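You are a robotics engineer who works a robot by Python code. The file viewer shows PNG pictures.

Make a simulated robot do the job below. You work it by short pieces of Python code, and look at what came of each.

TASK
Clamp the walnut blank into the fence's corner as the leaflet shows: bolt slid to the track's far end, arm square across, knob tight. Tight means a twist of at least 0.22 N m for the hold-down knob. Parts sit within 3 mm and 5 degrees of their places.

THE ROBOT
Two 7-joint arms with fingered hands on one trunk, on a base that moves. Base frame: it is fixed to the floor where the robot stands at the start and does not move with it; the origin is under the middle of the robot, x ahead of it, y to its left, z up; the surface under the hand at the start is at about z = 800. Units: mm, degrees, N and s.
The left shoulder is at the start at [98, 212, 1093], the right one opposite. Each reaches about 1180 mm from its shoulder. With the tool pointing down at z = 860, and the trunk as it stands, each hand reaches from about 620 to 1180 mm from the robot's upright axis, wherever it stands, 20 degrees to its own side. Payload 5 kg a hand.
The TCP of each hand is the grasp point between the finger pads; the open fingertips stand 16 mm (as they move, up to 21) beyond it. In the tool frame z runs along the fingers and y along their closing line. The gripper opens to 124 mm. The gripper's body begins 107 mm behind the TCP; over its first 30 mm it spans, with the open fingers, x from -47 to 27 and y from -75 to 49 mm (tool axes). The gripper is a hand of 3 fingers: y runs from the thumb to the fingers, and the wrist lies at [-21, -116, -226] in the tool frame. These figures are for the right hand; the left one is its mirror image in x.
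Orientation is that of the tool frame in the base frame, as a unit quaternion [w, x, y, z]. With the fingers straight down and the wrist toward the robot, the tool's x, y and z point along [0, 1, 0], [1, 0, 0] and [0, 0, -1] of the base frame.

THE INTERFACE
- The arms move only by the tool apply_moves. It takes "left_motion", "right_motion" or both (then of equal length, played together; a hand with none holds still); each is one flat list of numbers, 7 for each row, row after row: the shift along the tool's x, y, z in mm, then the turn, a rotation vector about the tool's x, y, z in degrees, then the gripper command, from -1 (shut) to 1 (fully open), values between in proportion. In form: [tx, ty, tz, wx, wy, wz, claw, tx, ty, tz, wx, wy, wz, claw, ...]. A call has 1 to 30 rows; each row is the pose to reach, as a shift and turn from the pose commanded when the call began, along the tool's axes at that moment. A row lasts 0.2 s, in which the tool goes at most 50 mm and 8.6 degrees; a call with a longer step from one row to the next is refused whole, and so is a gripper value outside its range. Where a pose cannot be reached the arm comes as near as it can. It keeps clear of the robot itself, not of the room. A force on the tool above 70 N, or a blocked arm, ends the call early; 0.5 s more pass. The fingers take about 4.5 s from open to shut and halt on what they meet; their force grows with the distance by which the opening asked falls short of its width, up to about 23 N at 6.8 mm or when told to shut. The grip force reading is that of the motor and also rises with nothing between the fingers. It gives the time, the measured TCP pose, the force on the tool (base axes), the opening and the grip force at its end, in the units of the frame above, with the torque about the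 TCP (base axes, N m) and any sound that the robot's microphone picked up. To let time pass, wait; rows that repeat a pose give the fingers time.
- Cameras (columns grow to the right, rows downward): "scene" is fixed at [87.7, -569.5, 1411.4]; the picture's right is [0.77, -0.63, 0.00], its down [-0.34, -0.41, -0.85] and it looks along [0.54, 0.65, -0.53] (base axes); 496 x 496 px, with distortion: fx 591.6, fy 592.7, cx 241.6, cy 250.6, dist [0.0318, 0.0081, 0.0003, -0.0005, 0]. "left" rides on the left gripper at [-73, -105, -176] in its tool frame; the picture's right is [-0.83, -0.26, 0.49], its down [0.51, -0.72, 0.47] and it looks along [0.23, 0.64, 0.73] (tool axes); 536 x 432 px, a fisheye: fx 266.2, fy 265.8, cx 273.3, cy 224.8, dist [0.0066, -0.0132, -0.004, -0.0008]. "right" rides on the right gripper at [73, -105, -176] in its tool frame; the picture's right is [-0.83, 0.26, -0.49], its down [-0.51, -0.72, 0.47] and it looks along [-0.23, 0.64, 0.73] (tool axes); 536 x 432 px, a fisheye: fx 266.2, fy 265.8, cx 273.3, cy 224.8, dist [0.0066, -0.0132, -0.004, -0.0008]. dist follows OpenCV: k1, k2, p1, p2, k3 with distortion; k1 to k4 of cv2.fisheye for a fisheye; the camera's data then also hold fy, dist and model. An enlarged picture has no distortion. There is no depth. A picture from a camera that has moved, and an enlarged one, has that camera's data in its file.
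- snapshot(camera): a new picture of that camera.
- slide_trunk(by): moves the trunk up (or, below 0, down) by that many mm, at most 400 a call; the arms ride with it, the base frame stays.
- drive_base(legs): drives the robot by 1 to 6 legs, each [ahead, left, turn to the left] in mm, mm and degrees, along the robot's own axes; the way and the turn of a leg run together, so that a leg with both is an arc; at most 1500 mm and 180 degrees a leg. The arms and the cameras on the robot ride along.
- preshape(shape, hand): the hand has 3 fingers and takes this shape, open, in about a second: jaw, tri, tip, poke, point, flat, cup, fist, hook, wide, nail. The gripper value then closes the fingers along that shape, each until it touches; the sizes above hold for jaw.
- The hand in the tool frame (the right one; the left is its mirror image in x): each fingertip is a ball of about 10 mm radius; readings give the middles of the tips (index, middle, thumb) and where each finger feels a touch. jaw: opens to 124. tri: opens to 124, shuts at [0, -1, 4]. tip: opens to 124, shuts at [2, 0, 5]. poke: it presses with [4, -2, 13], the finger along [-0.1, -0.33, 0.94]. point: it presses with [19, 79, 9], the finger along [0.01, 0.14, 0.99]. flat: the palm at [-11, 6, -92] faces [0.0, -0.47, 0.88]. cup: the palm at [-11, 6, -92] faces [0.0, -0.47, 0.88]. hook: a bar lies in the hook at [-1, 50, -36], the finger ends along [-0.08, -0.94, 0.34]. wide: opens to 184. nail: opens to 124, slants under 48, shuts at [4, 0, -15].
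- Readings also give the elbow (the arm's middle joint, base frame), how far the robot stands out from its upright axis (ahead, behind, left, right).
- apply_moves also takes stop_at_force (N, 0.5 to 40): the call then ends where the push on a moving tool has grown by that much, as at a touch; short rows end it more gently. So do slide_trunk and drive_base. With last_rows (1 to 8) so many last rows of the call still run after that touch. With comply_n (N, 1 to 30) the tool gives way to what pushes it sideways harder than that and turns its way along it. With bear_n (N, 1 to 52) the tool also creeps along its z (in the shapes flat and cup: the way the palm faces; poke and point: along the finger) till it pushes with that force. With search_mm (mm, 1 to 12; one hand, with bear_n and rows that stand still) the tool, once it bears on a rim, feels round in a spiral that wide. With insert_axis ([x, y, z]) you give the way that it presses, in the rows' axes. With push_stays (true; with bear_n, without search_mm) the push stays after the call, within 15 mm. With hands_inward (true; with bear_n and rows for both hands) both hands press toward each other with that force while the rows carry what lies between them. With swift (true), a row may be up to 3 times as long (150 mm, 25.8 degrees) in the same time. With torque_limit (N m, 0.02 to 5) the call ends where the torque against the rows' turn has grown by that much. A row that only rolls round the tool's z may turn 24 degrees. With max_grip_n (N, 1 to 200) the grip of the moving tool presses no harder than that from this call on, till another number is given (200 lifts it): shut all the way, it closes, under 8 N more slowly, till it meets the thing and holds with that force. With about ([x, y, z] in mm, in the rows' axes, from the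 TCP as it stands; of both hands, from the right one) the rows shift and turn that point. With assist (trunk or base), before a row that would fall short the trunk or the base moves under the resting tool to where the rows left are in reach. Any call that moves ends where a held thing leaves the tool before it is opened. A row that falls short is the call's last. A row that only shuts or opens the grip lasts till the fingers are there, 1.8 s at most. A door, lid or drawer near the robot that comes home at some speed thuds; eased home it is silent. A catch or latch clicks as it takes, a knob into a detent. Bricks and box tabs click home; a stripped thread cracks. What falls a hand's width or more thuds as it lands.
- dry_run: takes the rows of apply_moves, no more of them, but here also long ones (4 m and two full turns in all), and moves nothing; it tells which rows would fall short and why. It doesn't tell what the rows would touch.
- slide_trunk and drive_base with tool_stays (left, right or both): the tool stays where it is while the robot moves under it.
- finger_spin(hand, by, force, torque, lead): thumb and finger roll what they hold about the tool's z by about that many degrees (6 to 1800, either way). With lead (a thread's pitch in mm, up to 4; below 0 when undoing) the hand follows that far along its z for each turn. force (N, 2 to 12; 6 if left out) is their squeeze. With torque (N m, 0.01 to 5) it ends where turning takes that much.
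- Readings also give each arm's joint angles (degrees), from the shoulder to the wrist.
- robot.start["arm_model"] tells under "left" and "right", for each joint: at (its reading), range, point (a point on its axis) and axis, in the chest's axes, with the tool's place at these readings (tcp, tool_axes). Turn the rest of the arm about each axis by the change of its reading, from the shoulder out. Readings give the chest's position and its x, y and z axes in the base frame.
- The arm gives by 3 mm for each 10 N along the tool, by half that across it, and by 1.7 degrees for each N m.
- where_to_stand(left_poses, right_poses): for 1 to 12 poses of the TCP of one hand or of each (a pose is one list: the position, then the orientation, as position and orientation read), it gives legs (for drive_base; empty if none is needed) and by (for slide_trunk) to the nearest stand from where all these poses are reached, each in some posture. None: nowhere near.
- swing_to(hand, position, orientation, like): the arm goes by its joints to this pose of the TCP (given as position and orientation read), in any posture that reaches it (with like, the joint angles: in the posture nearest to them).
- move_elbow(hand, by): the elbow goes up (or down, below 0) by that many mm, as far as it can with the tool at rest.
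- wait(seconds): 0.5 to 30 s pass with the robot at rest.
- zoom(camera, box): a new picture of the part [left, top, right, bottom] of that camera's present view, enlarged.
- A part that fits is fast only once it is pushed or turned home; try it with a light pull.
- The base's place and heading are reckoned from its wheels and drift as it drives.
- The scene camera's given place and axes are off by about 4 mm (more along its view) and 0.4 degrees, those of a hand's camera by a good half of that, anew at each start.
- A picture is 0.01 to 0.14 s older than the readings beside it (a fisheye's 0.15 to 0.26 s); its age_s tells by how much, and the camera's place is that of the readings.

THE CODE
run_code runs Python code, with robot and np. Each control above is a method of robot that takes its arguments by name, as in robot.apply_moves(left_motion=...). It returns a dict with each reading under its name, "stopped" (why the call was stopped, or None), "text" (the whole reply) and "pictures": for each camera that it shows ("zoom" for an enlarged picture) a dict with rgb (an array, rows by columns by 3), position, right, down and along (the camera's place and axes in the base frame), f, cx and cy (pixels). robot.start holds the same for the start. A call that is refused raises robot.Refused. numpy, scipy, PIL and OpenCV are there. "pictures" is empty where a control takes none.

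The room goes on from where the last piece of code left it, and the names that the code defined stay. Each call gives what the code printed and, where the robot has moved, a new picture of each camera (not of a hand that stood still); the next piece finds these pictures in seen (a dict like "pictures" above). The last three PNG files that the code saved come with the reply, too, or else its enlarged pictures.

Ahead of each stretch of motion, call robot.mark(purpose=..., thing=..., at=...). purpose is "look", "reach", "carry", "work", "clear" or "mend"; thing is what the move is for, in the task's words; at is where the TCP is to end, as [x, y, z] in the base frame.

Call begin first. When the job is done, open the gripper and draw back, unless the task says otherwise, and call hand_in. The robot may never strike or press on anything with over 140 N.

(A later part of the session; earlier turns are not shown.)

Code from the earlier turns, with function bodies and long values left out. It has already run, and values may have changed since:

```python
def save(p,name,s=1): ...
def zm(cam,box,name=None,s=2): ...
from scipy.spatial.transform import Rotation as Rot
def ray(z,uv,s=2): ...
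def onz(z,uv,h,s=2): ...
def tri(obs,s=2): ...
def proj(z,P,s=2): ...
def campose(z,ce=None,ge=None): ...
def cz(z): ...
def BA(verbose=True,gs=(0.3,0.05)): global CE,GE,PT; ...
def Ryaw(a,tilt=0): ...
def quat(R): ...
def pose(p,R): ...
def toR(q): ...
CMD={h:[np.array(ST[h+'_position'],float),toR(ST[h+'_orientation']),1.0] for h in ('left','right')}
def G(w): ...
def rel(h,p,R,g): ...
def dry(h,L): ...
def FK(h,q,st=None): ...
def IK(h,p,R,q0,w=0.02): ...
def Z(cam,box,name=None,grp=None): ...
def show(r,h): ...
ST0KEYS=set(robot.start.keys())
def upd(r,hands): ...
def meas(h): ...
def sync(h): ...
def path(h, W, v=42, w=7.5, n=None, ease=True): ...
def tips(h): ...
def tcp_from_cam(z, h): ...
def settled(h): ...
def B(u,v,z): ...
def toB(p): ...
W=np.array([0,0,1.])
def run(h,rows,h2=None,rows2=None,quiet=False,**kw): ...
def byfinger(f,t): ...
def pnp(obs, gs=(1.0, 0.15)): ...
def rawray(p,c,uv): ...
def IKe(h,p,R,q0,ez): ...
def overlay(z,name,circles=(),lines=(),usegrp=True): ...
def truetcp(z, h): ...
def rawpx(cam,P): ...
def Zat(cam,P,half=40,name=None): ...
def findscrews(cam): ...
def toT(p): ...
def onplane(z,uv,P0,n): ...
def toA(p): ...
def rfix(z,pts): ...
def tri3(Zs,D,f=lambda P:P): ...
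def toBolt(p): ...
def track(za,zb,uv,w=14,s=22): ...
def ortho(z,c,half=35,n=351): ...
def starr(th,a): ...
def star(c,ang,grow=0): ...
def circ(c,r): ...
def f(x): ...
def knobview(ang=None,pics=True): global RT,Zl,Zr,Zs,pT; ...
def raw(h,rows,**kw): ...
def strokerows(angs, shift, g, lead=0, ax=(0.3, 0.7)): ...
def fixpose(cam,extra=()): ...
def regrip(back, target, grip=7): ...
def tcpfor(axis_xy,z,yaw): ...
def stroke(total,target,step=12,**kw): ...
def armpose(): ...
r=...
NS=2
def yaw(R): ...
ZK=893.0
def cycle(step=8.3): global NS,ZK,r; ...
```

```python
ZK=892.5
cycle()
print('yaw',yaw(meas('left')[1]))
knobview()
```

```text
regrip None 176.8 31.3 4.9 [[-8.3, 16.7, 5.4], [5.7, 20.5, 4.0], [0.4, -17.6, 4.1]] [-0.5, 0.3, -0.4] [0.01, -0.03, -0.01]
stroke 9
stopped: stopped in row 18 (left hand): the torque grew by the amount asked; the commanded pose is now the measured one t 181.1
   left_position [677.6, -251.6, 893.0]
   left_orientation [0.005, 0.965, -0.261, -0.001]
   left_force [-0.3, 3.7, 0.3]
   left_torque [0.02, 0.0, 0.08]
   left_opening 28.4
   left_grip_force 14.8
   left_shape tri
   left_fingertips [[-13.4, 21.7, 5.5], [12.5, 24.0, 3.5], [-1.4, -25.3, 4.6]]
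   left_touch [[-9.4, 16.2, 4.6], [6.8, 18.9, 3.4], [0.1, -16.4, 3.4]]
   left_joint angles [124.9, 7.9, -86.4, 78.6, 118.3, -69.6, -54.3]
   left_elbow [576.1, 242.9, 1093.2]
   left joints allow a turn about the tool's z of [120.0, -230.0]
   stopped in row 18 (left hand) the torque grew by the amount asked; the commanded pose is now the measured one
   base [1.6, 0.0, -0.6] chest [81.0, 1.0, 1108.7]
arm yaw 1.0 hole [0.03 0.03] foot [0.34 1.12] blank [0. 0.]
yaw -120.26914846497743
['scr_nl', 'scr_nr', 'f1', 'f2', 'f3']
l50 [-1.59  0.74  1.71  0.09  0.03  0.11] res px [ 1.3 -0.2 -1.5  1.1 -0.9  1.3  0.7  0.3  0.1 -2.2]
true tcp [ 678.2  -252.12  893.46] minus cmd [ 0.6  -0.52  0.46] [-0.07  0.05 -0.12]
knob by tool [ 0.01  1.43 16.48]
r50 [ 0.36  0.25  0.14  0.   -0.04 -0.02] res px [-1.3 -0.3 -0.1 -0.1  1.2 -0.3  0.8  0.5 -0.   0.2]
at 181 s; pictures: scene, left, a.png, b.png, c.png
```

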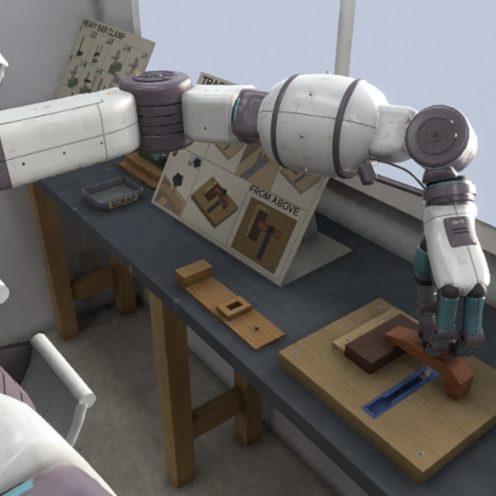

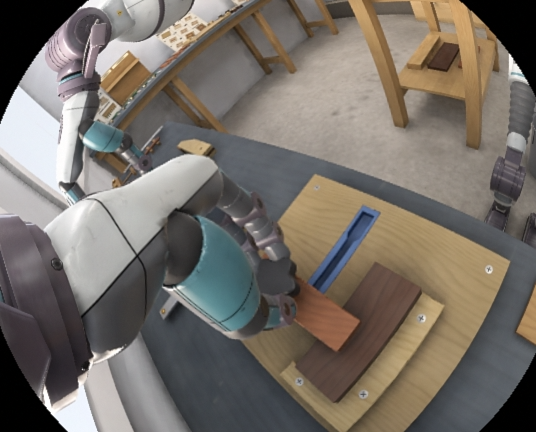

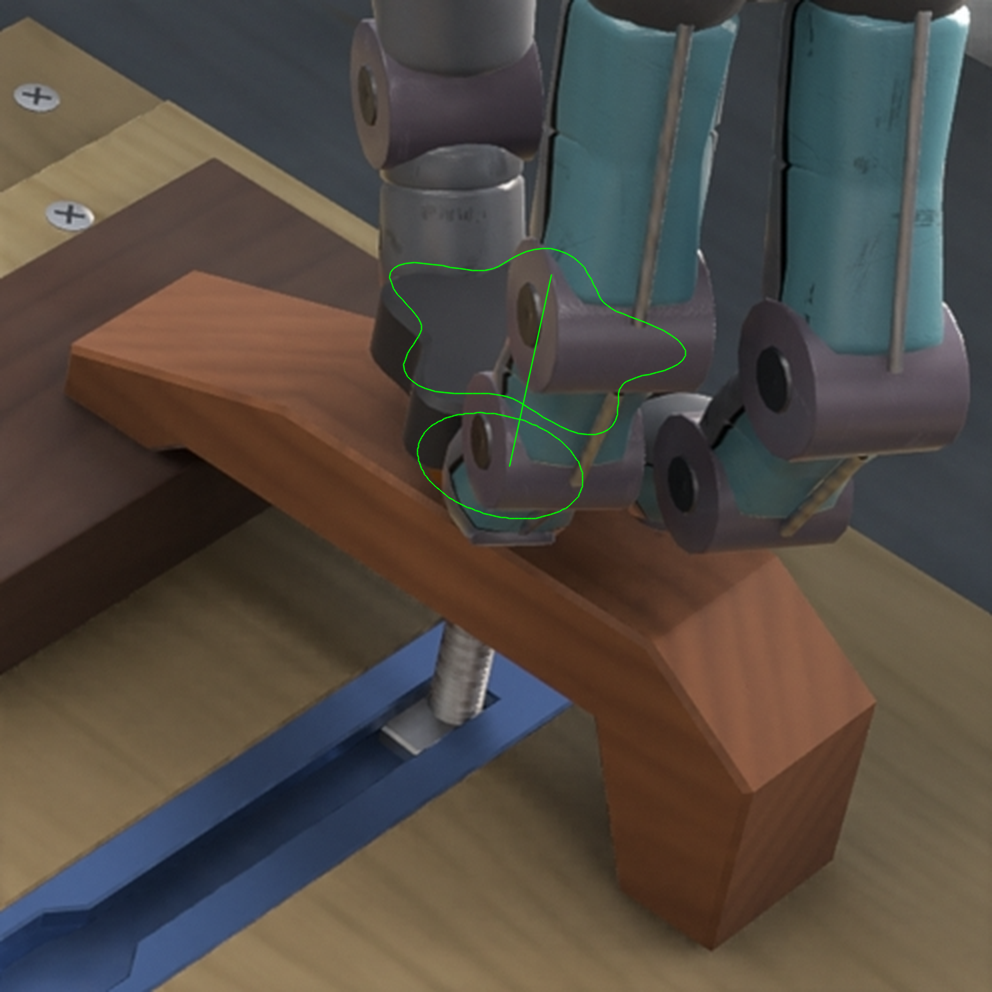

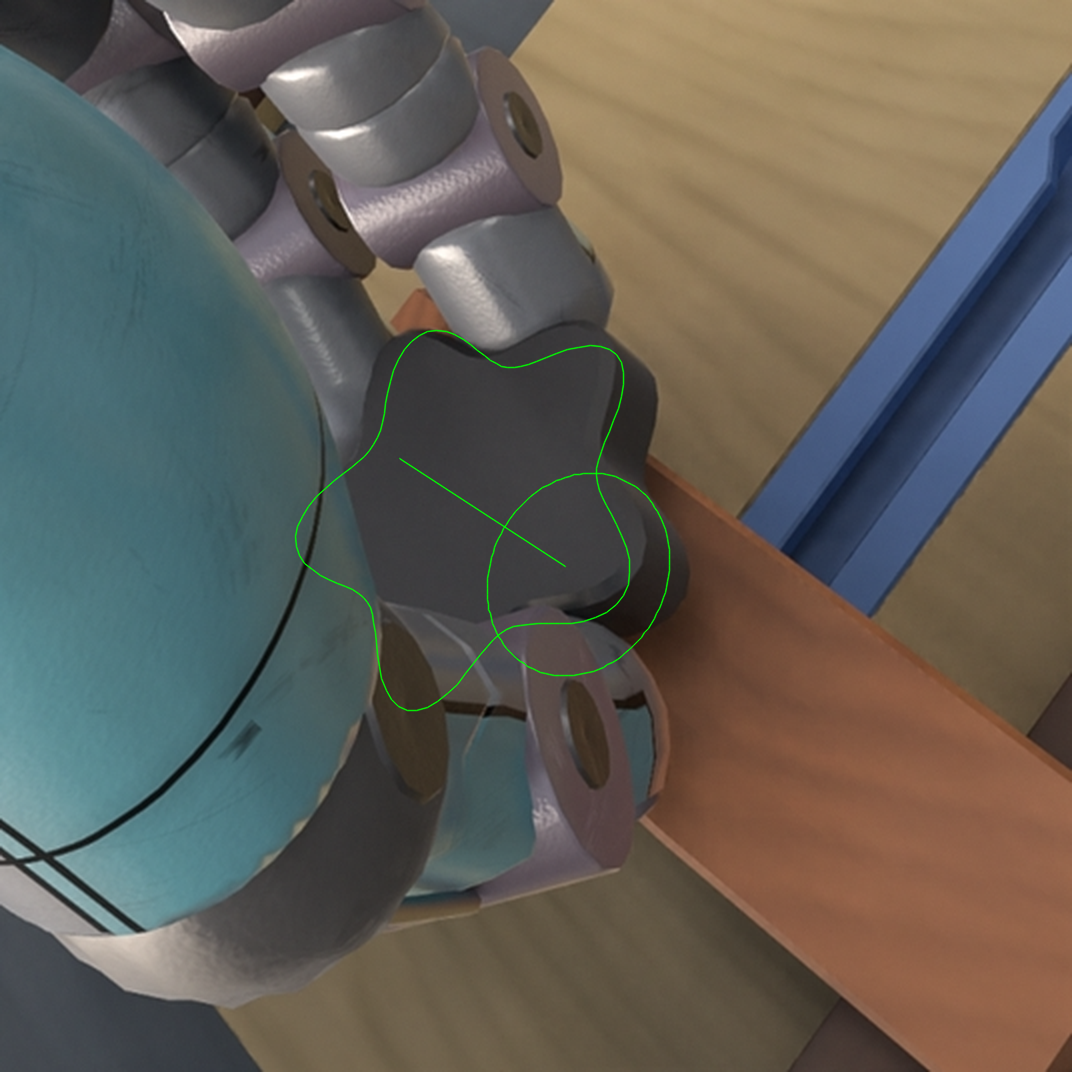

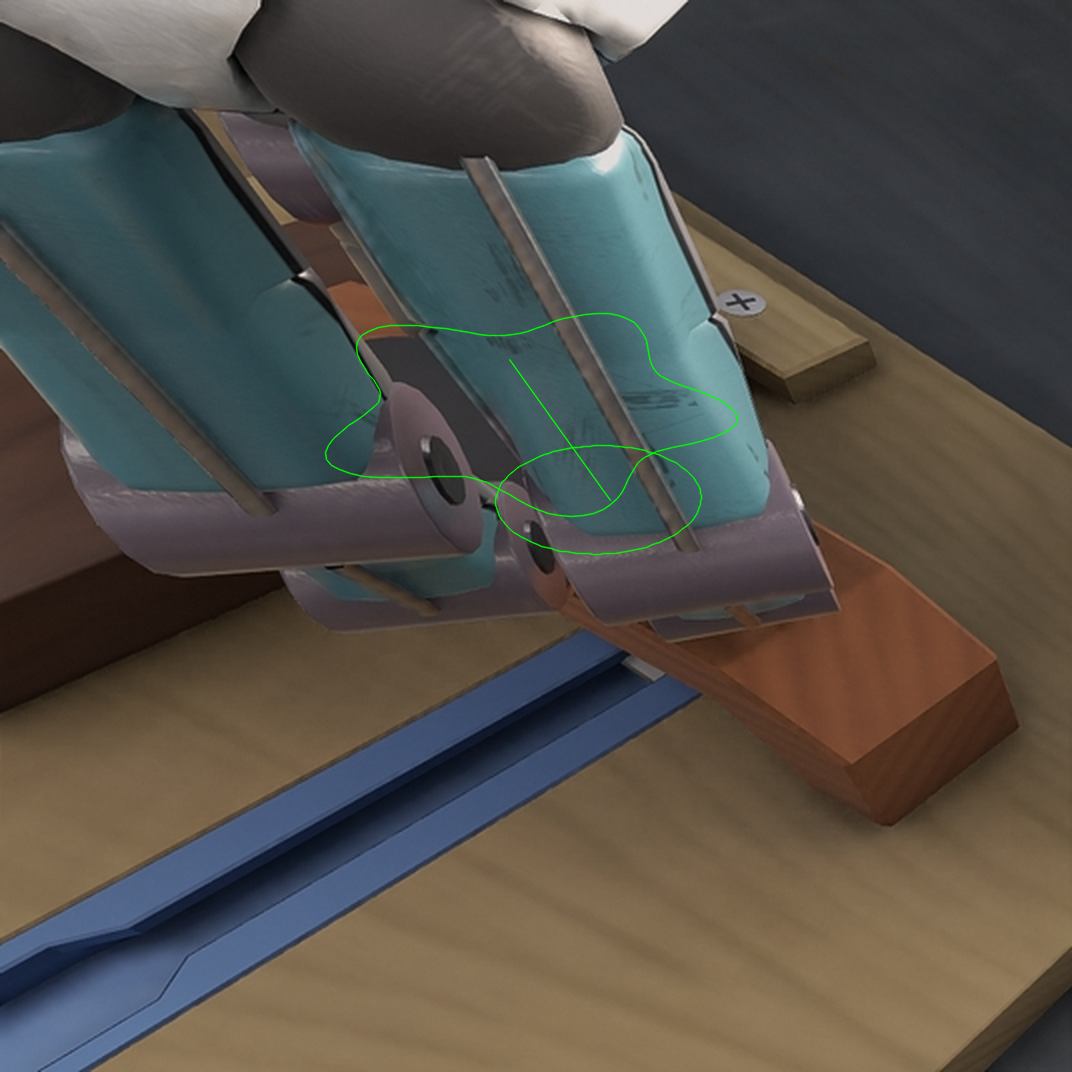

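```python
robot.mark(purpose='work',thing='knob',at=list(CMD['left'][0]))
Zl_snug=Zl
tz=0.08
for i in range(4):
    angs=[2,4.5,7,9.5,12,14,14,14]
    a0=np.array([0.2,1.0,0])
    rows=[list(a0-Rot.from_euler('z',a,degrees=True).apply(a0))+[0,0,a,-1] for a in angs]
    r=raw('left',rows,torque_limit=max(0.1,0.38-tz),max_grip_n=21)
    tz=r['left_torque'][2]
    print(r['stopped'],r['time_s'],'yaw',round(yaw(meas('left')[1]),1),r['left_torque'],r['left_force'],r['left_grip_force'],r['left_opening'],r.get('left_touch'),[(k,v) for k,v in r.items() if k not in ST0KEYS and 'joints' not in k and 'touch' not in k])
    if r['stopped'] or tz>=0.30: break
armpose(); knobview()
```

```text
None 183.0 yaw -134.2 [-0.01, 0.02, 0.25] [1.6, 3.4, -1.0] 20.8 27.9 [[-8.5, 16.1, 5.0], [7.8, 19.3, 3.8], [0.8, -17.6, 3.0]] [('left_mean force', [1.2, 2.98, 0.07]), ('right_mean force', [0.35, 0.24, 0.27])]
None 184.7 yaw -147.9 [0.02, 0.01, 0.28] [1.4, 2.2, 0.2] 21.1 27.5 [[-10.0, 15.8, 4.8], [7.3, 19.6, 4.7], [0.9, -17.1, 3.1]] [('left_mean force', [1.35, 3.07, 0.28]), ('right_mean force', [-0.22, 0.05, 0.48])]
None 186.4 yaw -161.9 [0.01, -0.06, 0.3] [1.7, 2.2, -0.9] 20.9 28.0 [[-9.6, 16.1, 5.1], [7.3, 18.5, 4.4], [1.2, -17.6, 3.5]] [('left_mean force', [1.82, 3.17, 0.06]), ('right_mean force', [0.02, 0.47, 0.4])]
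arm yaw 0.9 hole [-0.09  0.04] foot [0.47 1.03] blank [-0.22 -0.18]
['scr_fl', 'scr_fr', 'f1', 'f2', 'f3']
l53 [-0.56  0.31  0.08  0.08  0.1  -0.04] res px [-0.6 -1.3  0.7  0.5  0.9 -0.7  1.   0.9 -1.9  0.3]
true tcp [ 678.86 -252.92  892.92] minus cmd [ 0.7  -0.85 -0.08] [0.05 0.26 0.39]
knob by tool [ 0.57  0.81 15.94]
r53 [ 0.12  0.12  0.14 -0.01 -0.03  0.01] res px [-1.3 -0.3 -0.  -0.1  1.2 -0.3  0.5  0.6 -0.1  0.1]
at 186 s; pictures: scene, left, a.png, b.png, c.png
```

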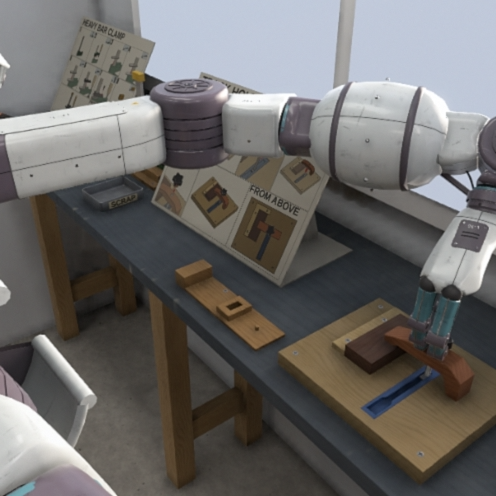

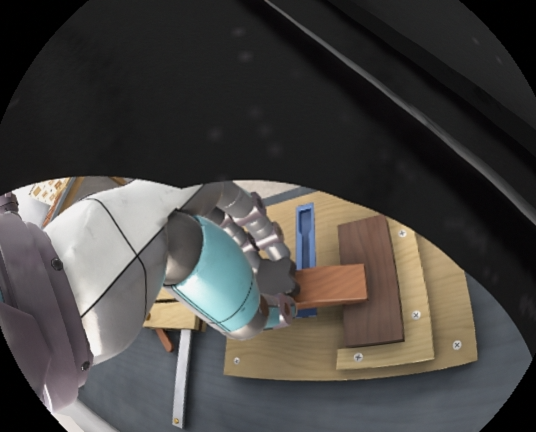

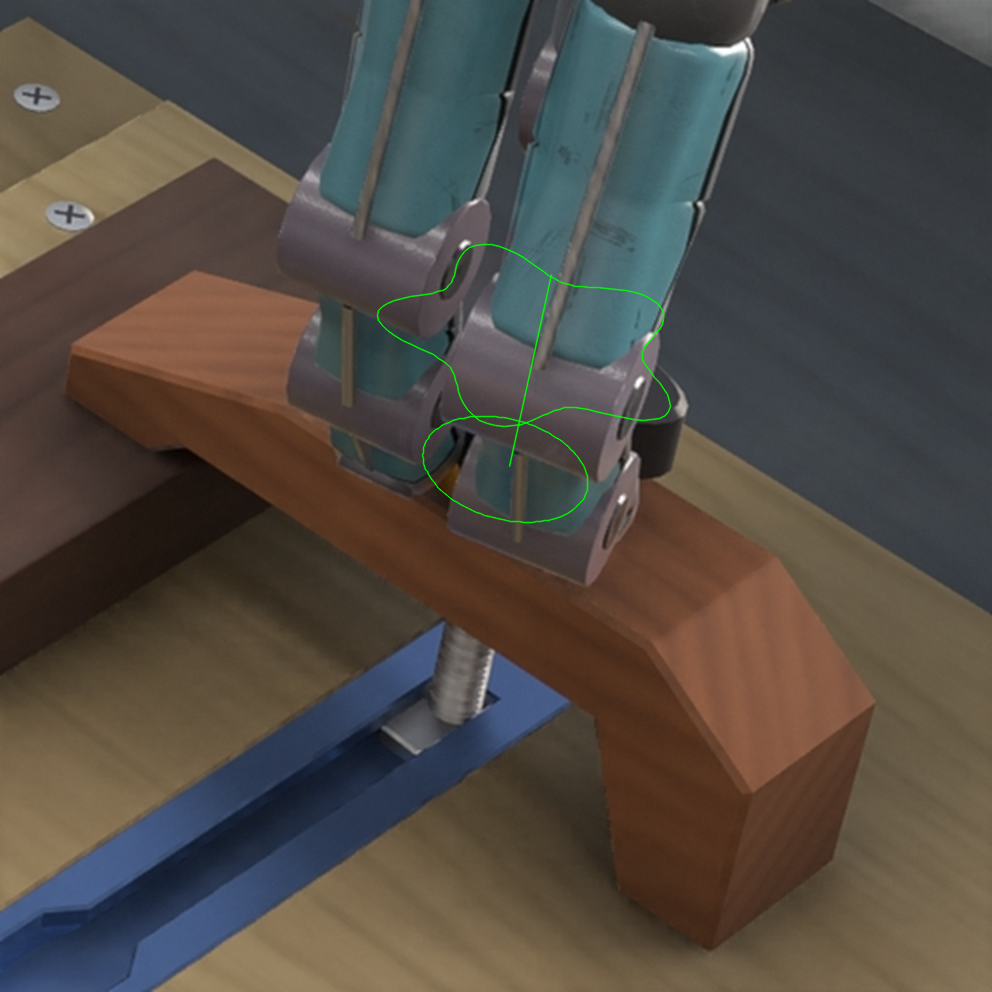

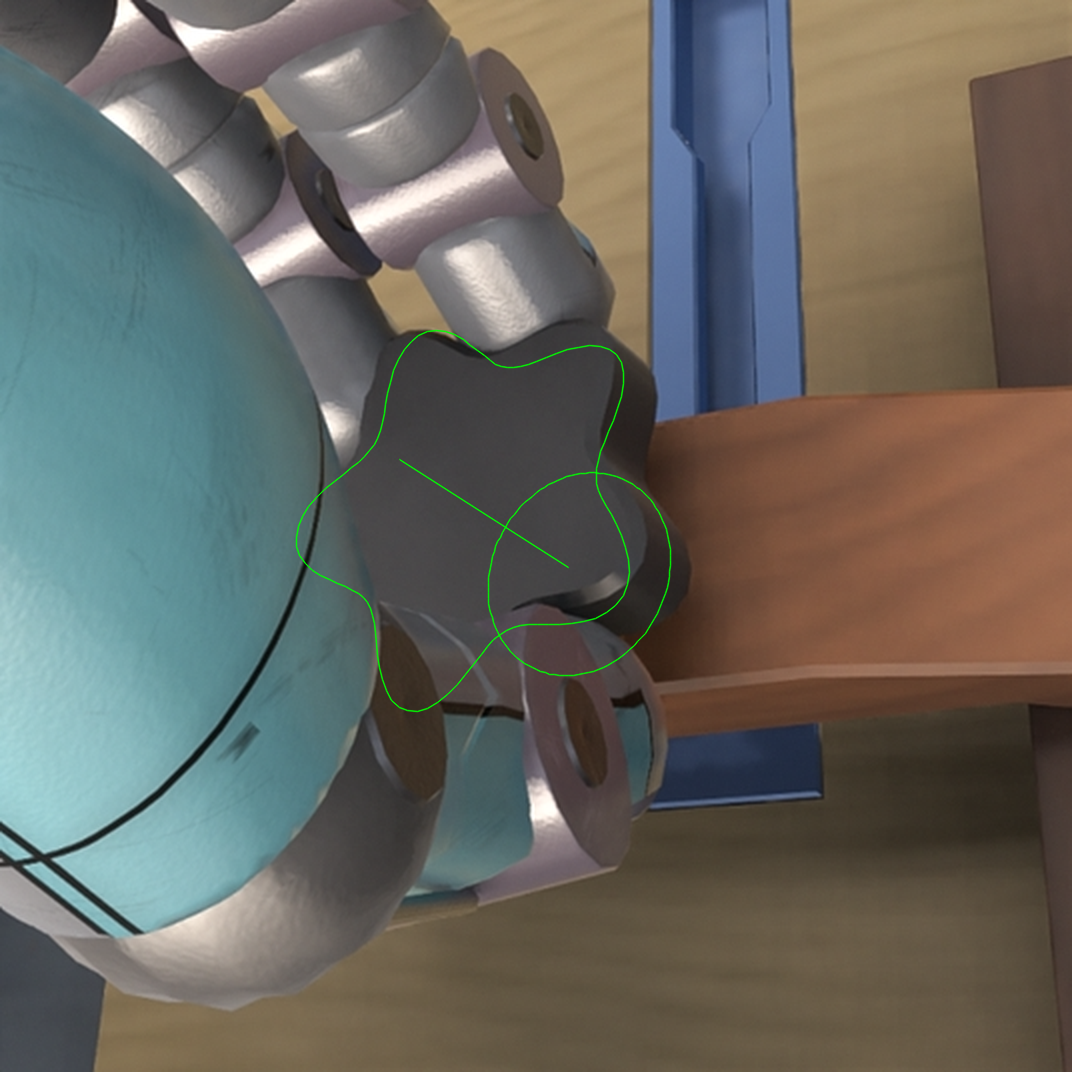

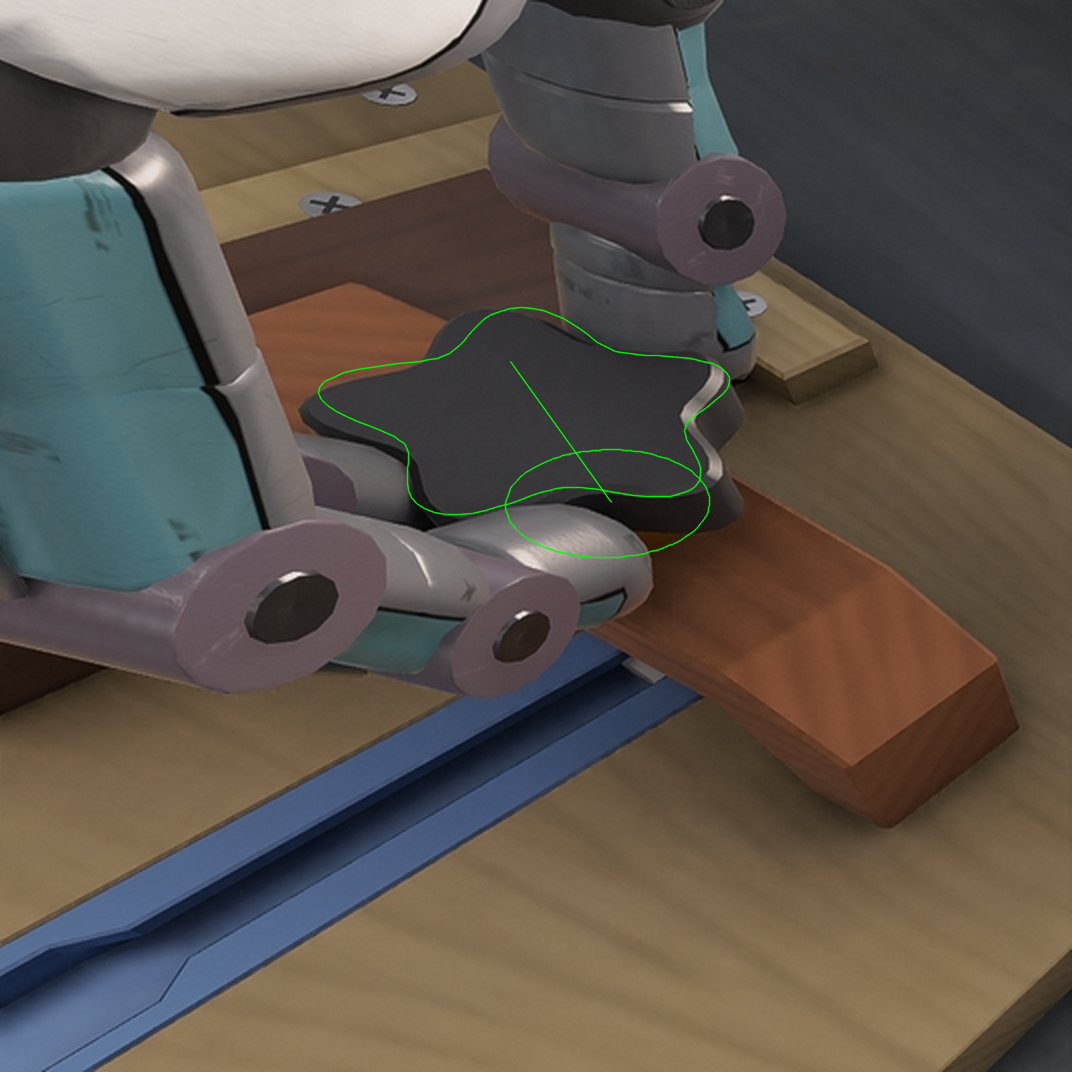

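```python
robot.mark(purpose='work',thing='knob',at=list(CMD['left'][0]))
angs=[2,5,8,11,14,17,20,22,22,22,22]
rows=[list(a0-Rot.from_euler('z',a,degrees=True).apply(a0))+[0,0,a,-1] for a in angs]
r=raw('left',rows,torque_limit=0.12); show(r,'left'); print(yaw(meas('left')[1]))
z=armpose(); save(z,'a.png',2)
```

```text
stopped: None t 189.5
   left_position [678.6, -253.4, 892.8]
   left_orientation [-0.004, -0.684, 0.729, -0.001]
   left_force [0.6, 3.6, -0.8]
   left_mean force [1.47, 3.51, 0.15]
   left_torque [-0.01, 0.04, 0.38]
   left_opening 28.1
   left_grip_force 21.2
   left_shape tri
   left_fingertips [[-13.5, 21.8, 4.7], [11.1, 23.2, 3.7], [-1.4, -25.2, 3.3]]
   left_touch [[-10.0, 15.7, 4.5], [7.0, 19.3, 3.7], [0.6, -18.5, 4.0]]
   left_joint angles [126.4, -9.6, -88.2, 53.6, 123.4, -109.1, -114.2]
   left_elbow [562.2, 96.7, 1104.9]
   right_mean force [0.0, -0.25, 0.04]
   left joints allow a turn about the tool's z of [50.0, -290.0]
   base [1.6, -0.1, -0.6] chest [81.2, 0.3, 1109.1]
176.35099123040945
arm yaw 0.8 hole [-0.17  0.03] foot [0.47 1.03] blank [-7.7   0.01]
at 190 s; pictures: scene, left, a.png
```

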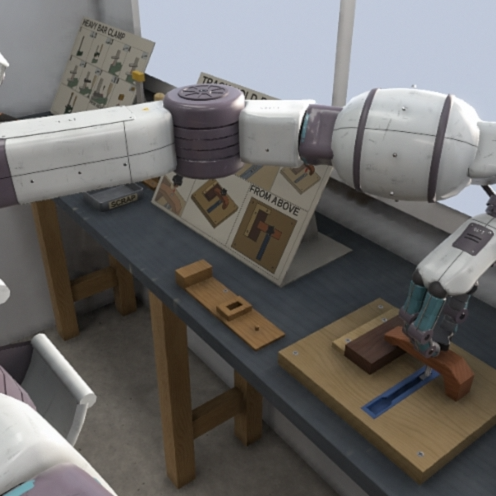

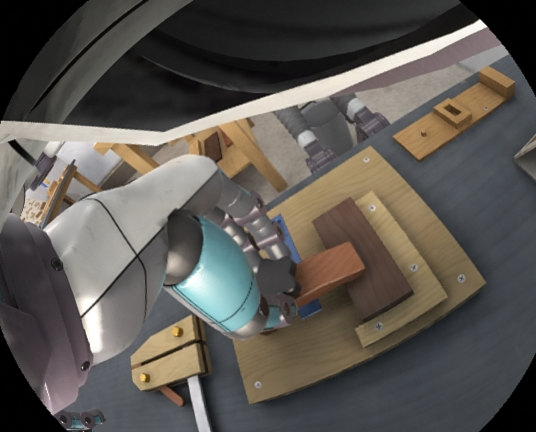

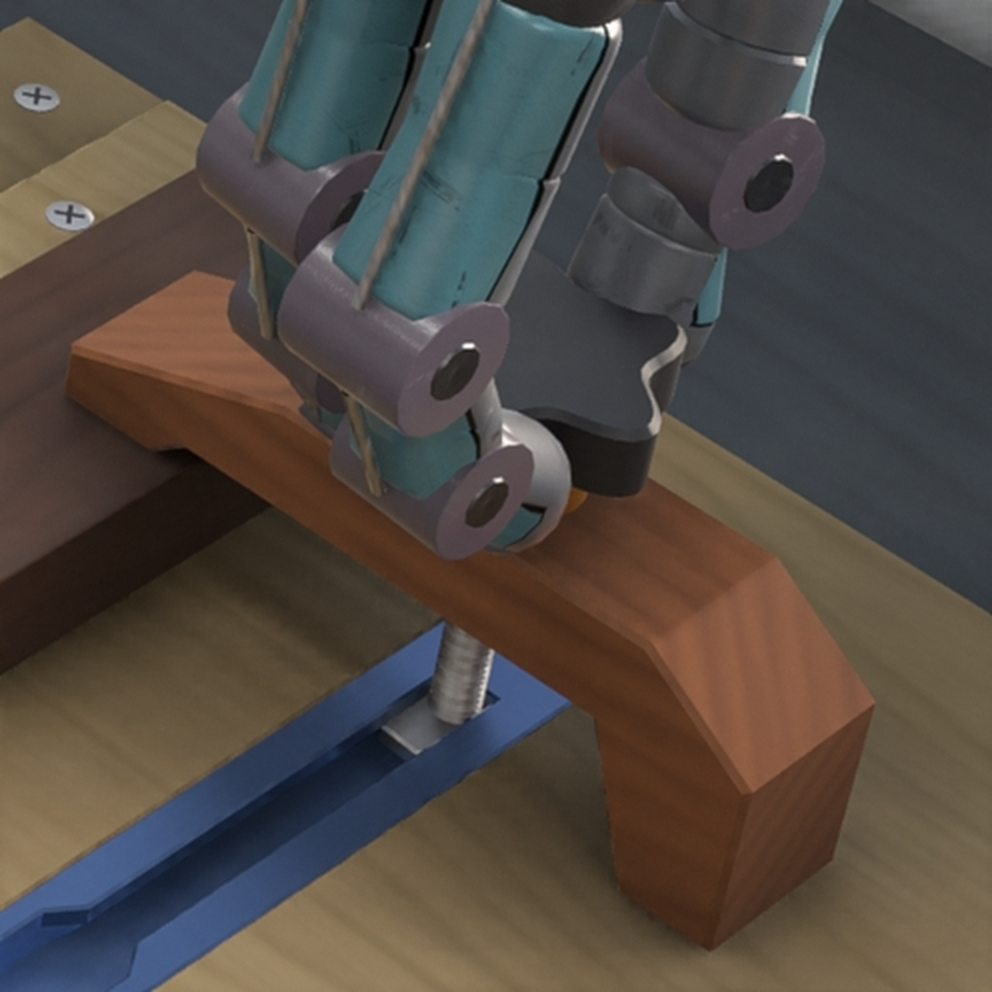

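```python
p0,R0,_=CMD['left']
robot.mark(purpose='clear',thing='knob',at=[620,-90,1020])
r=run('left',[(p0,R0,G(52))],quiet=True); print(r['stopped'],r['left_opening'],r.get('left_touch'),r['left_torque'])
if r['left_opening']>46:
    r1=[(p0+W*d,R0,G(w)) for d,w in ((5,56),(16,62),(34,68))]
    sv=CMD['left'];CMD['left']=list(r1[-1]); r2=path('left',[((665,-215,975),Ryaw(-165),G(100)),((620,-90,1020),Ryaw(-115),1.0)],v=30);CMD['left']=sv
    rows=r1+r2
    d=robot.dry_run(left_motion=sum([rel('left',*x) for x in rows],[])); print(len(rows),d['text'])
    if 'short' not in d['text']:
        r=run('left',rows)
Zs=armpose(); save(Zs,'a.png',2)
fixpose('left')
Zl=Zat('left',B(-60,-70,850),80,'b.png'); Zr=Z('right',[0,130,110,270],'c.png')
```

```text
None 51.5 None [-0.01, -0.01, 0.02]
15 every row is in reach
left fingertips at the last pose, as now bent (base frame): [[595.0, -117.0, 1016.0], [617.0, -129.0, 1016.0], [636.0, -57.0, 1018.0]]
stopped: None t 194.8
   left_position [622.1, -89.4, 1022.2]
   left_orientation [0.0, 0.976, -0.22, 0.002]
   left_force [-0.2, -0.5, -0.2]
   left_torque [0.0, -0.04, 0.02]
   left_opening 114.1
   left_grip_force 0.0
   left_shape tri
   left_fingertips [[-13.5, 68.2, 5.2], [12.0, 69.1, 4.7], [0.8, -69.6, 2.8]]
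   left_joint angles [139.1, 28.9, -88.4, 100.2, 129.0, -69.1, -47.0]
   left_elbow [521.0, 412.2, 1194.9]
   left joints allow a turn about the tool's z of [130.0, -210.0]
   base [1.6, -0.1, -0.6] chest [81.7, -1.3, 1105.6]
   cmd [ 620.  -90. 1020.] err [2.1 0.6 2.2] [-0.05 -0.22 -0.41]
arm yaw 1.0 hole [-0.02  0.14] foot [0.52 1.27] blank [-0.22 -0.18]
['scr_nl', 'f1']
l56 [ 0.15 -0.7   0.27  0.09  0.01 -0.02] res px [-0.1  0.   0.1 -0.1]
true tcp [ 621.37  -89.42 1023.18] minus cmd [1.37 0.58 3.18] [-0.07 -0.18 -0.35]
at 195 s; pictures: scene, left, t.png, b.png, c.png
```

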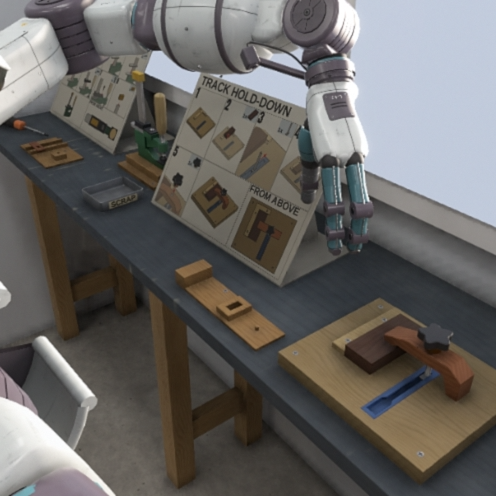

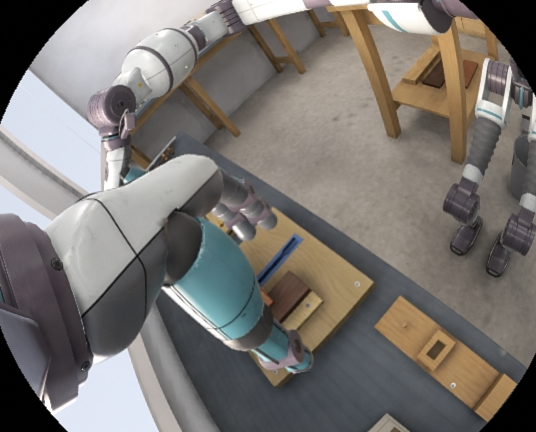

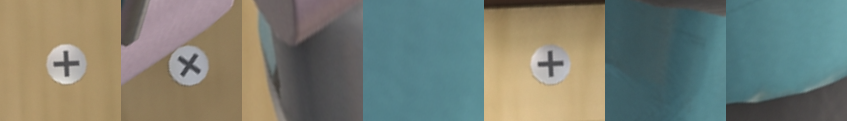

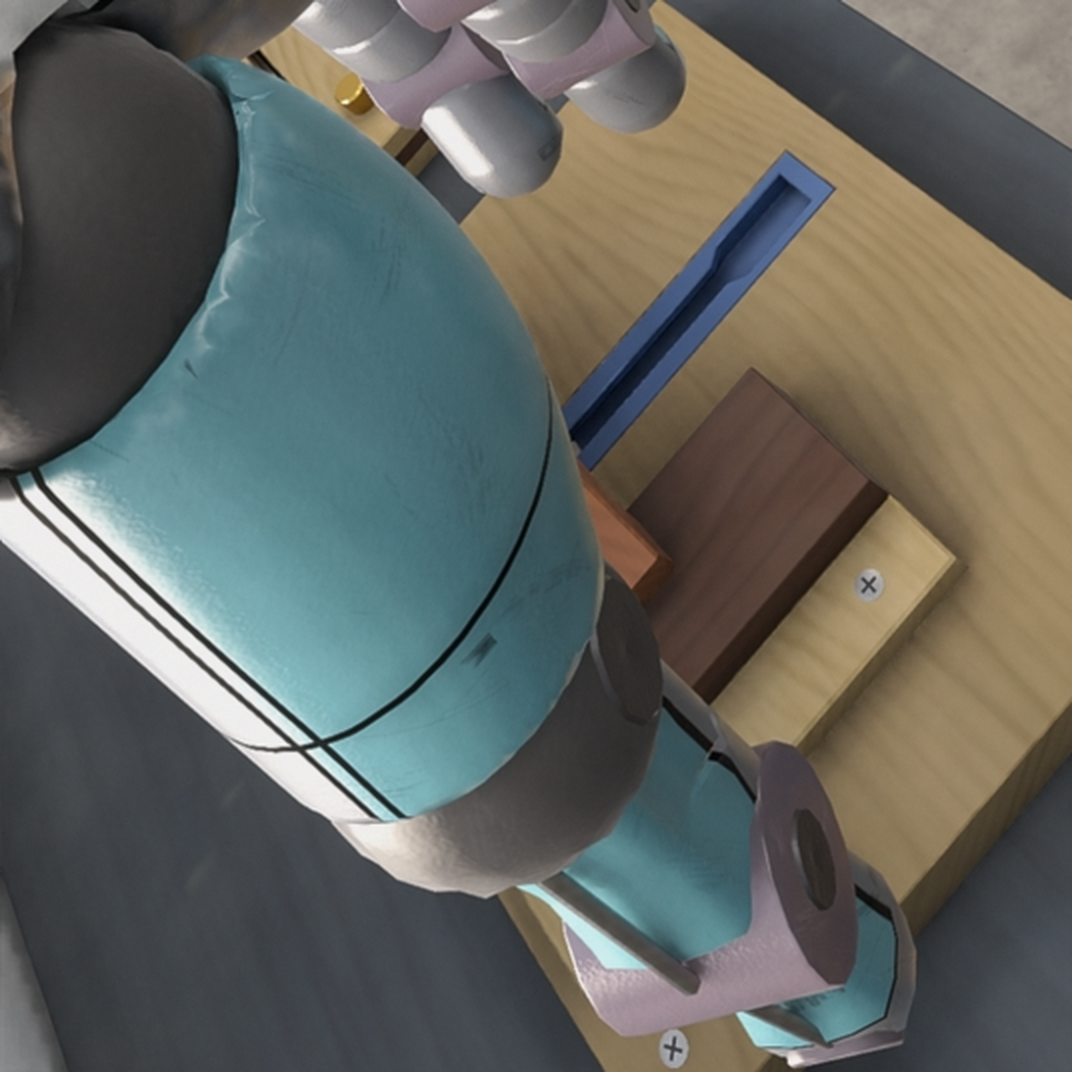

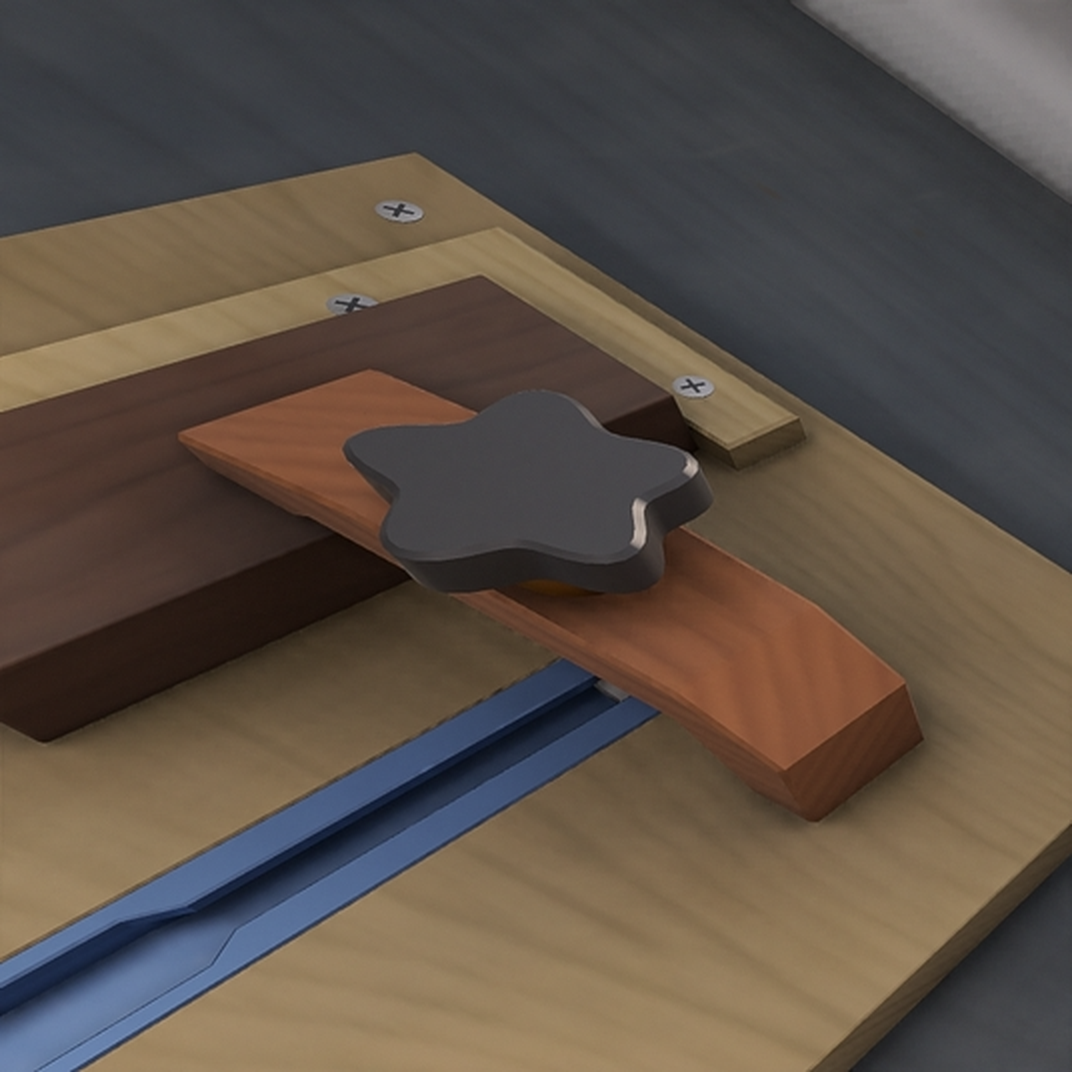

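Request:
hand_in()

```text
Handed in.
```

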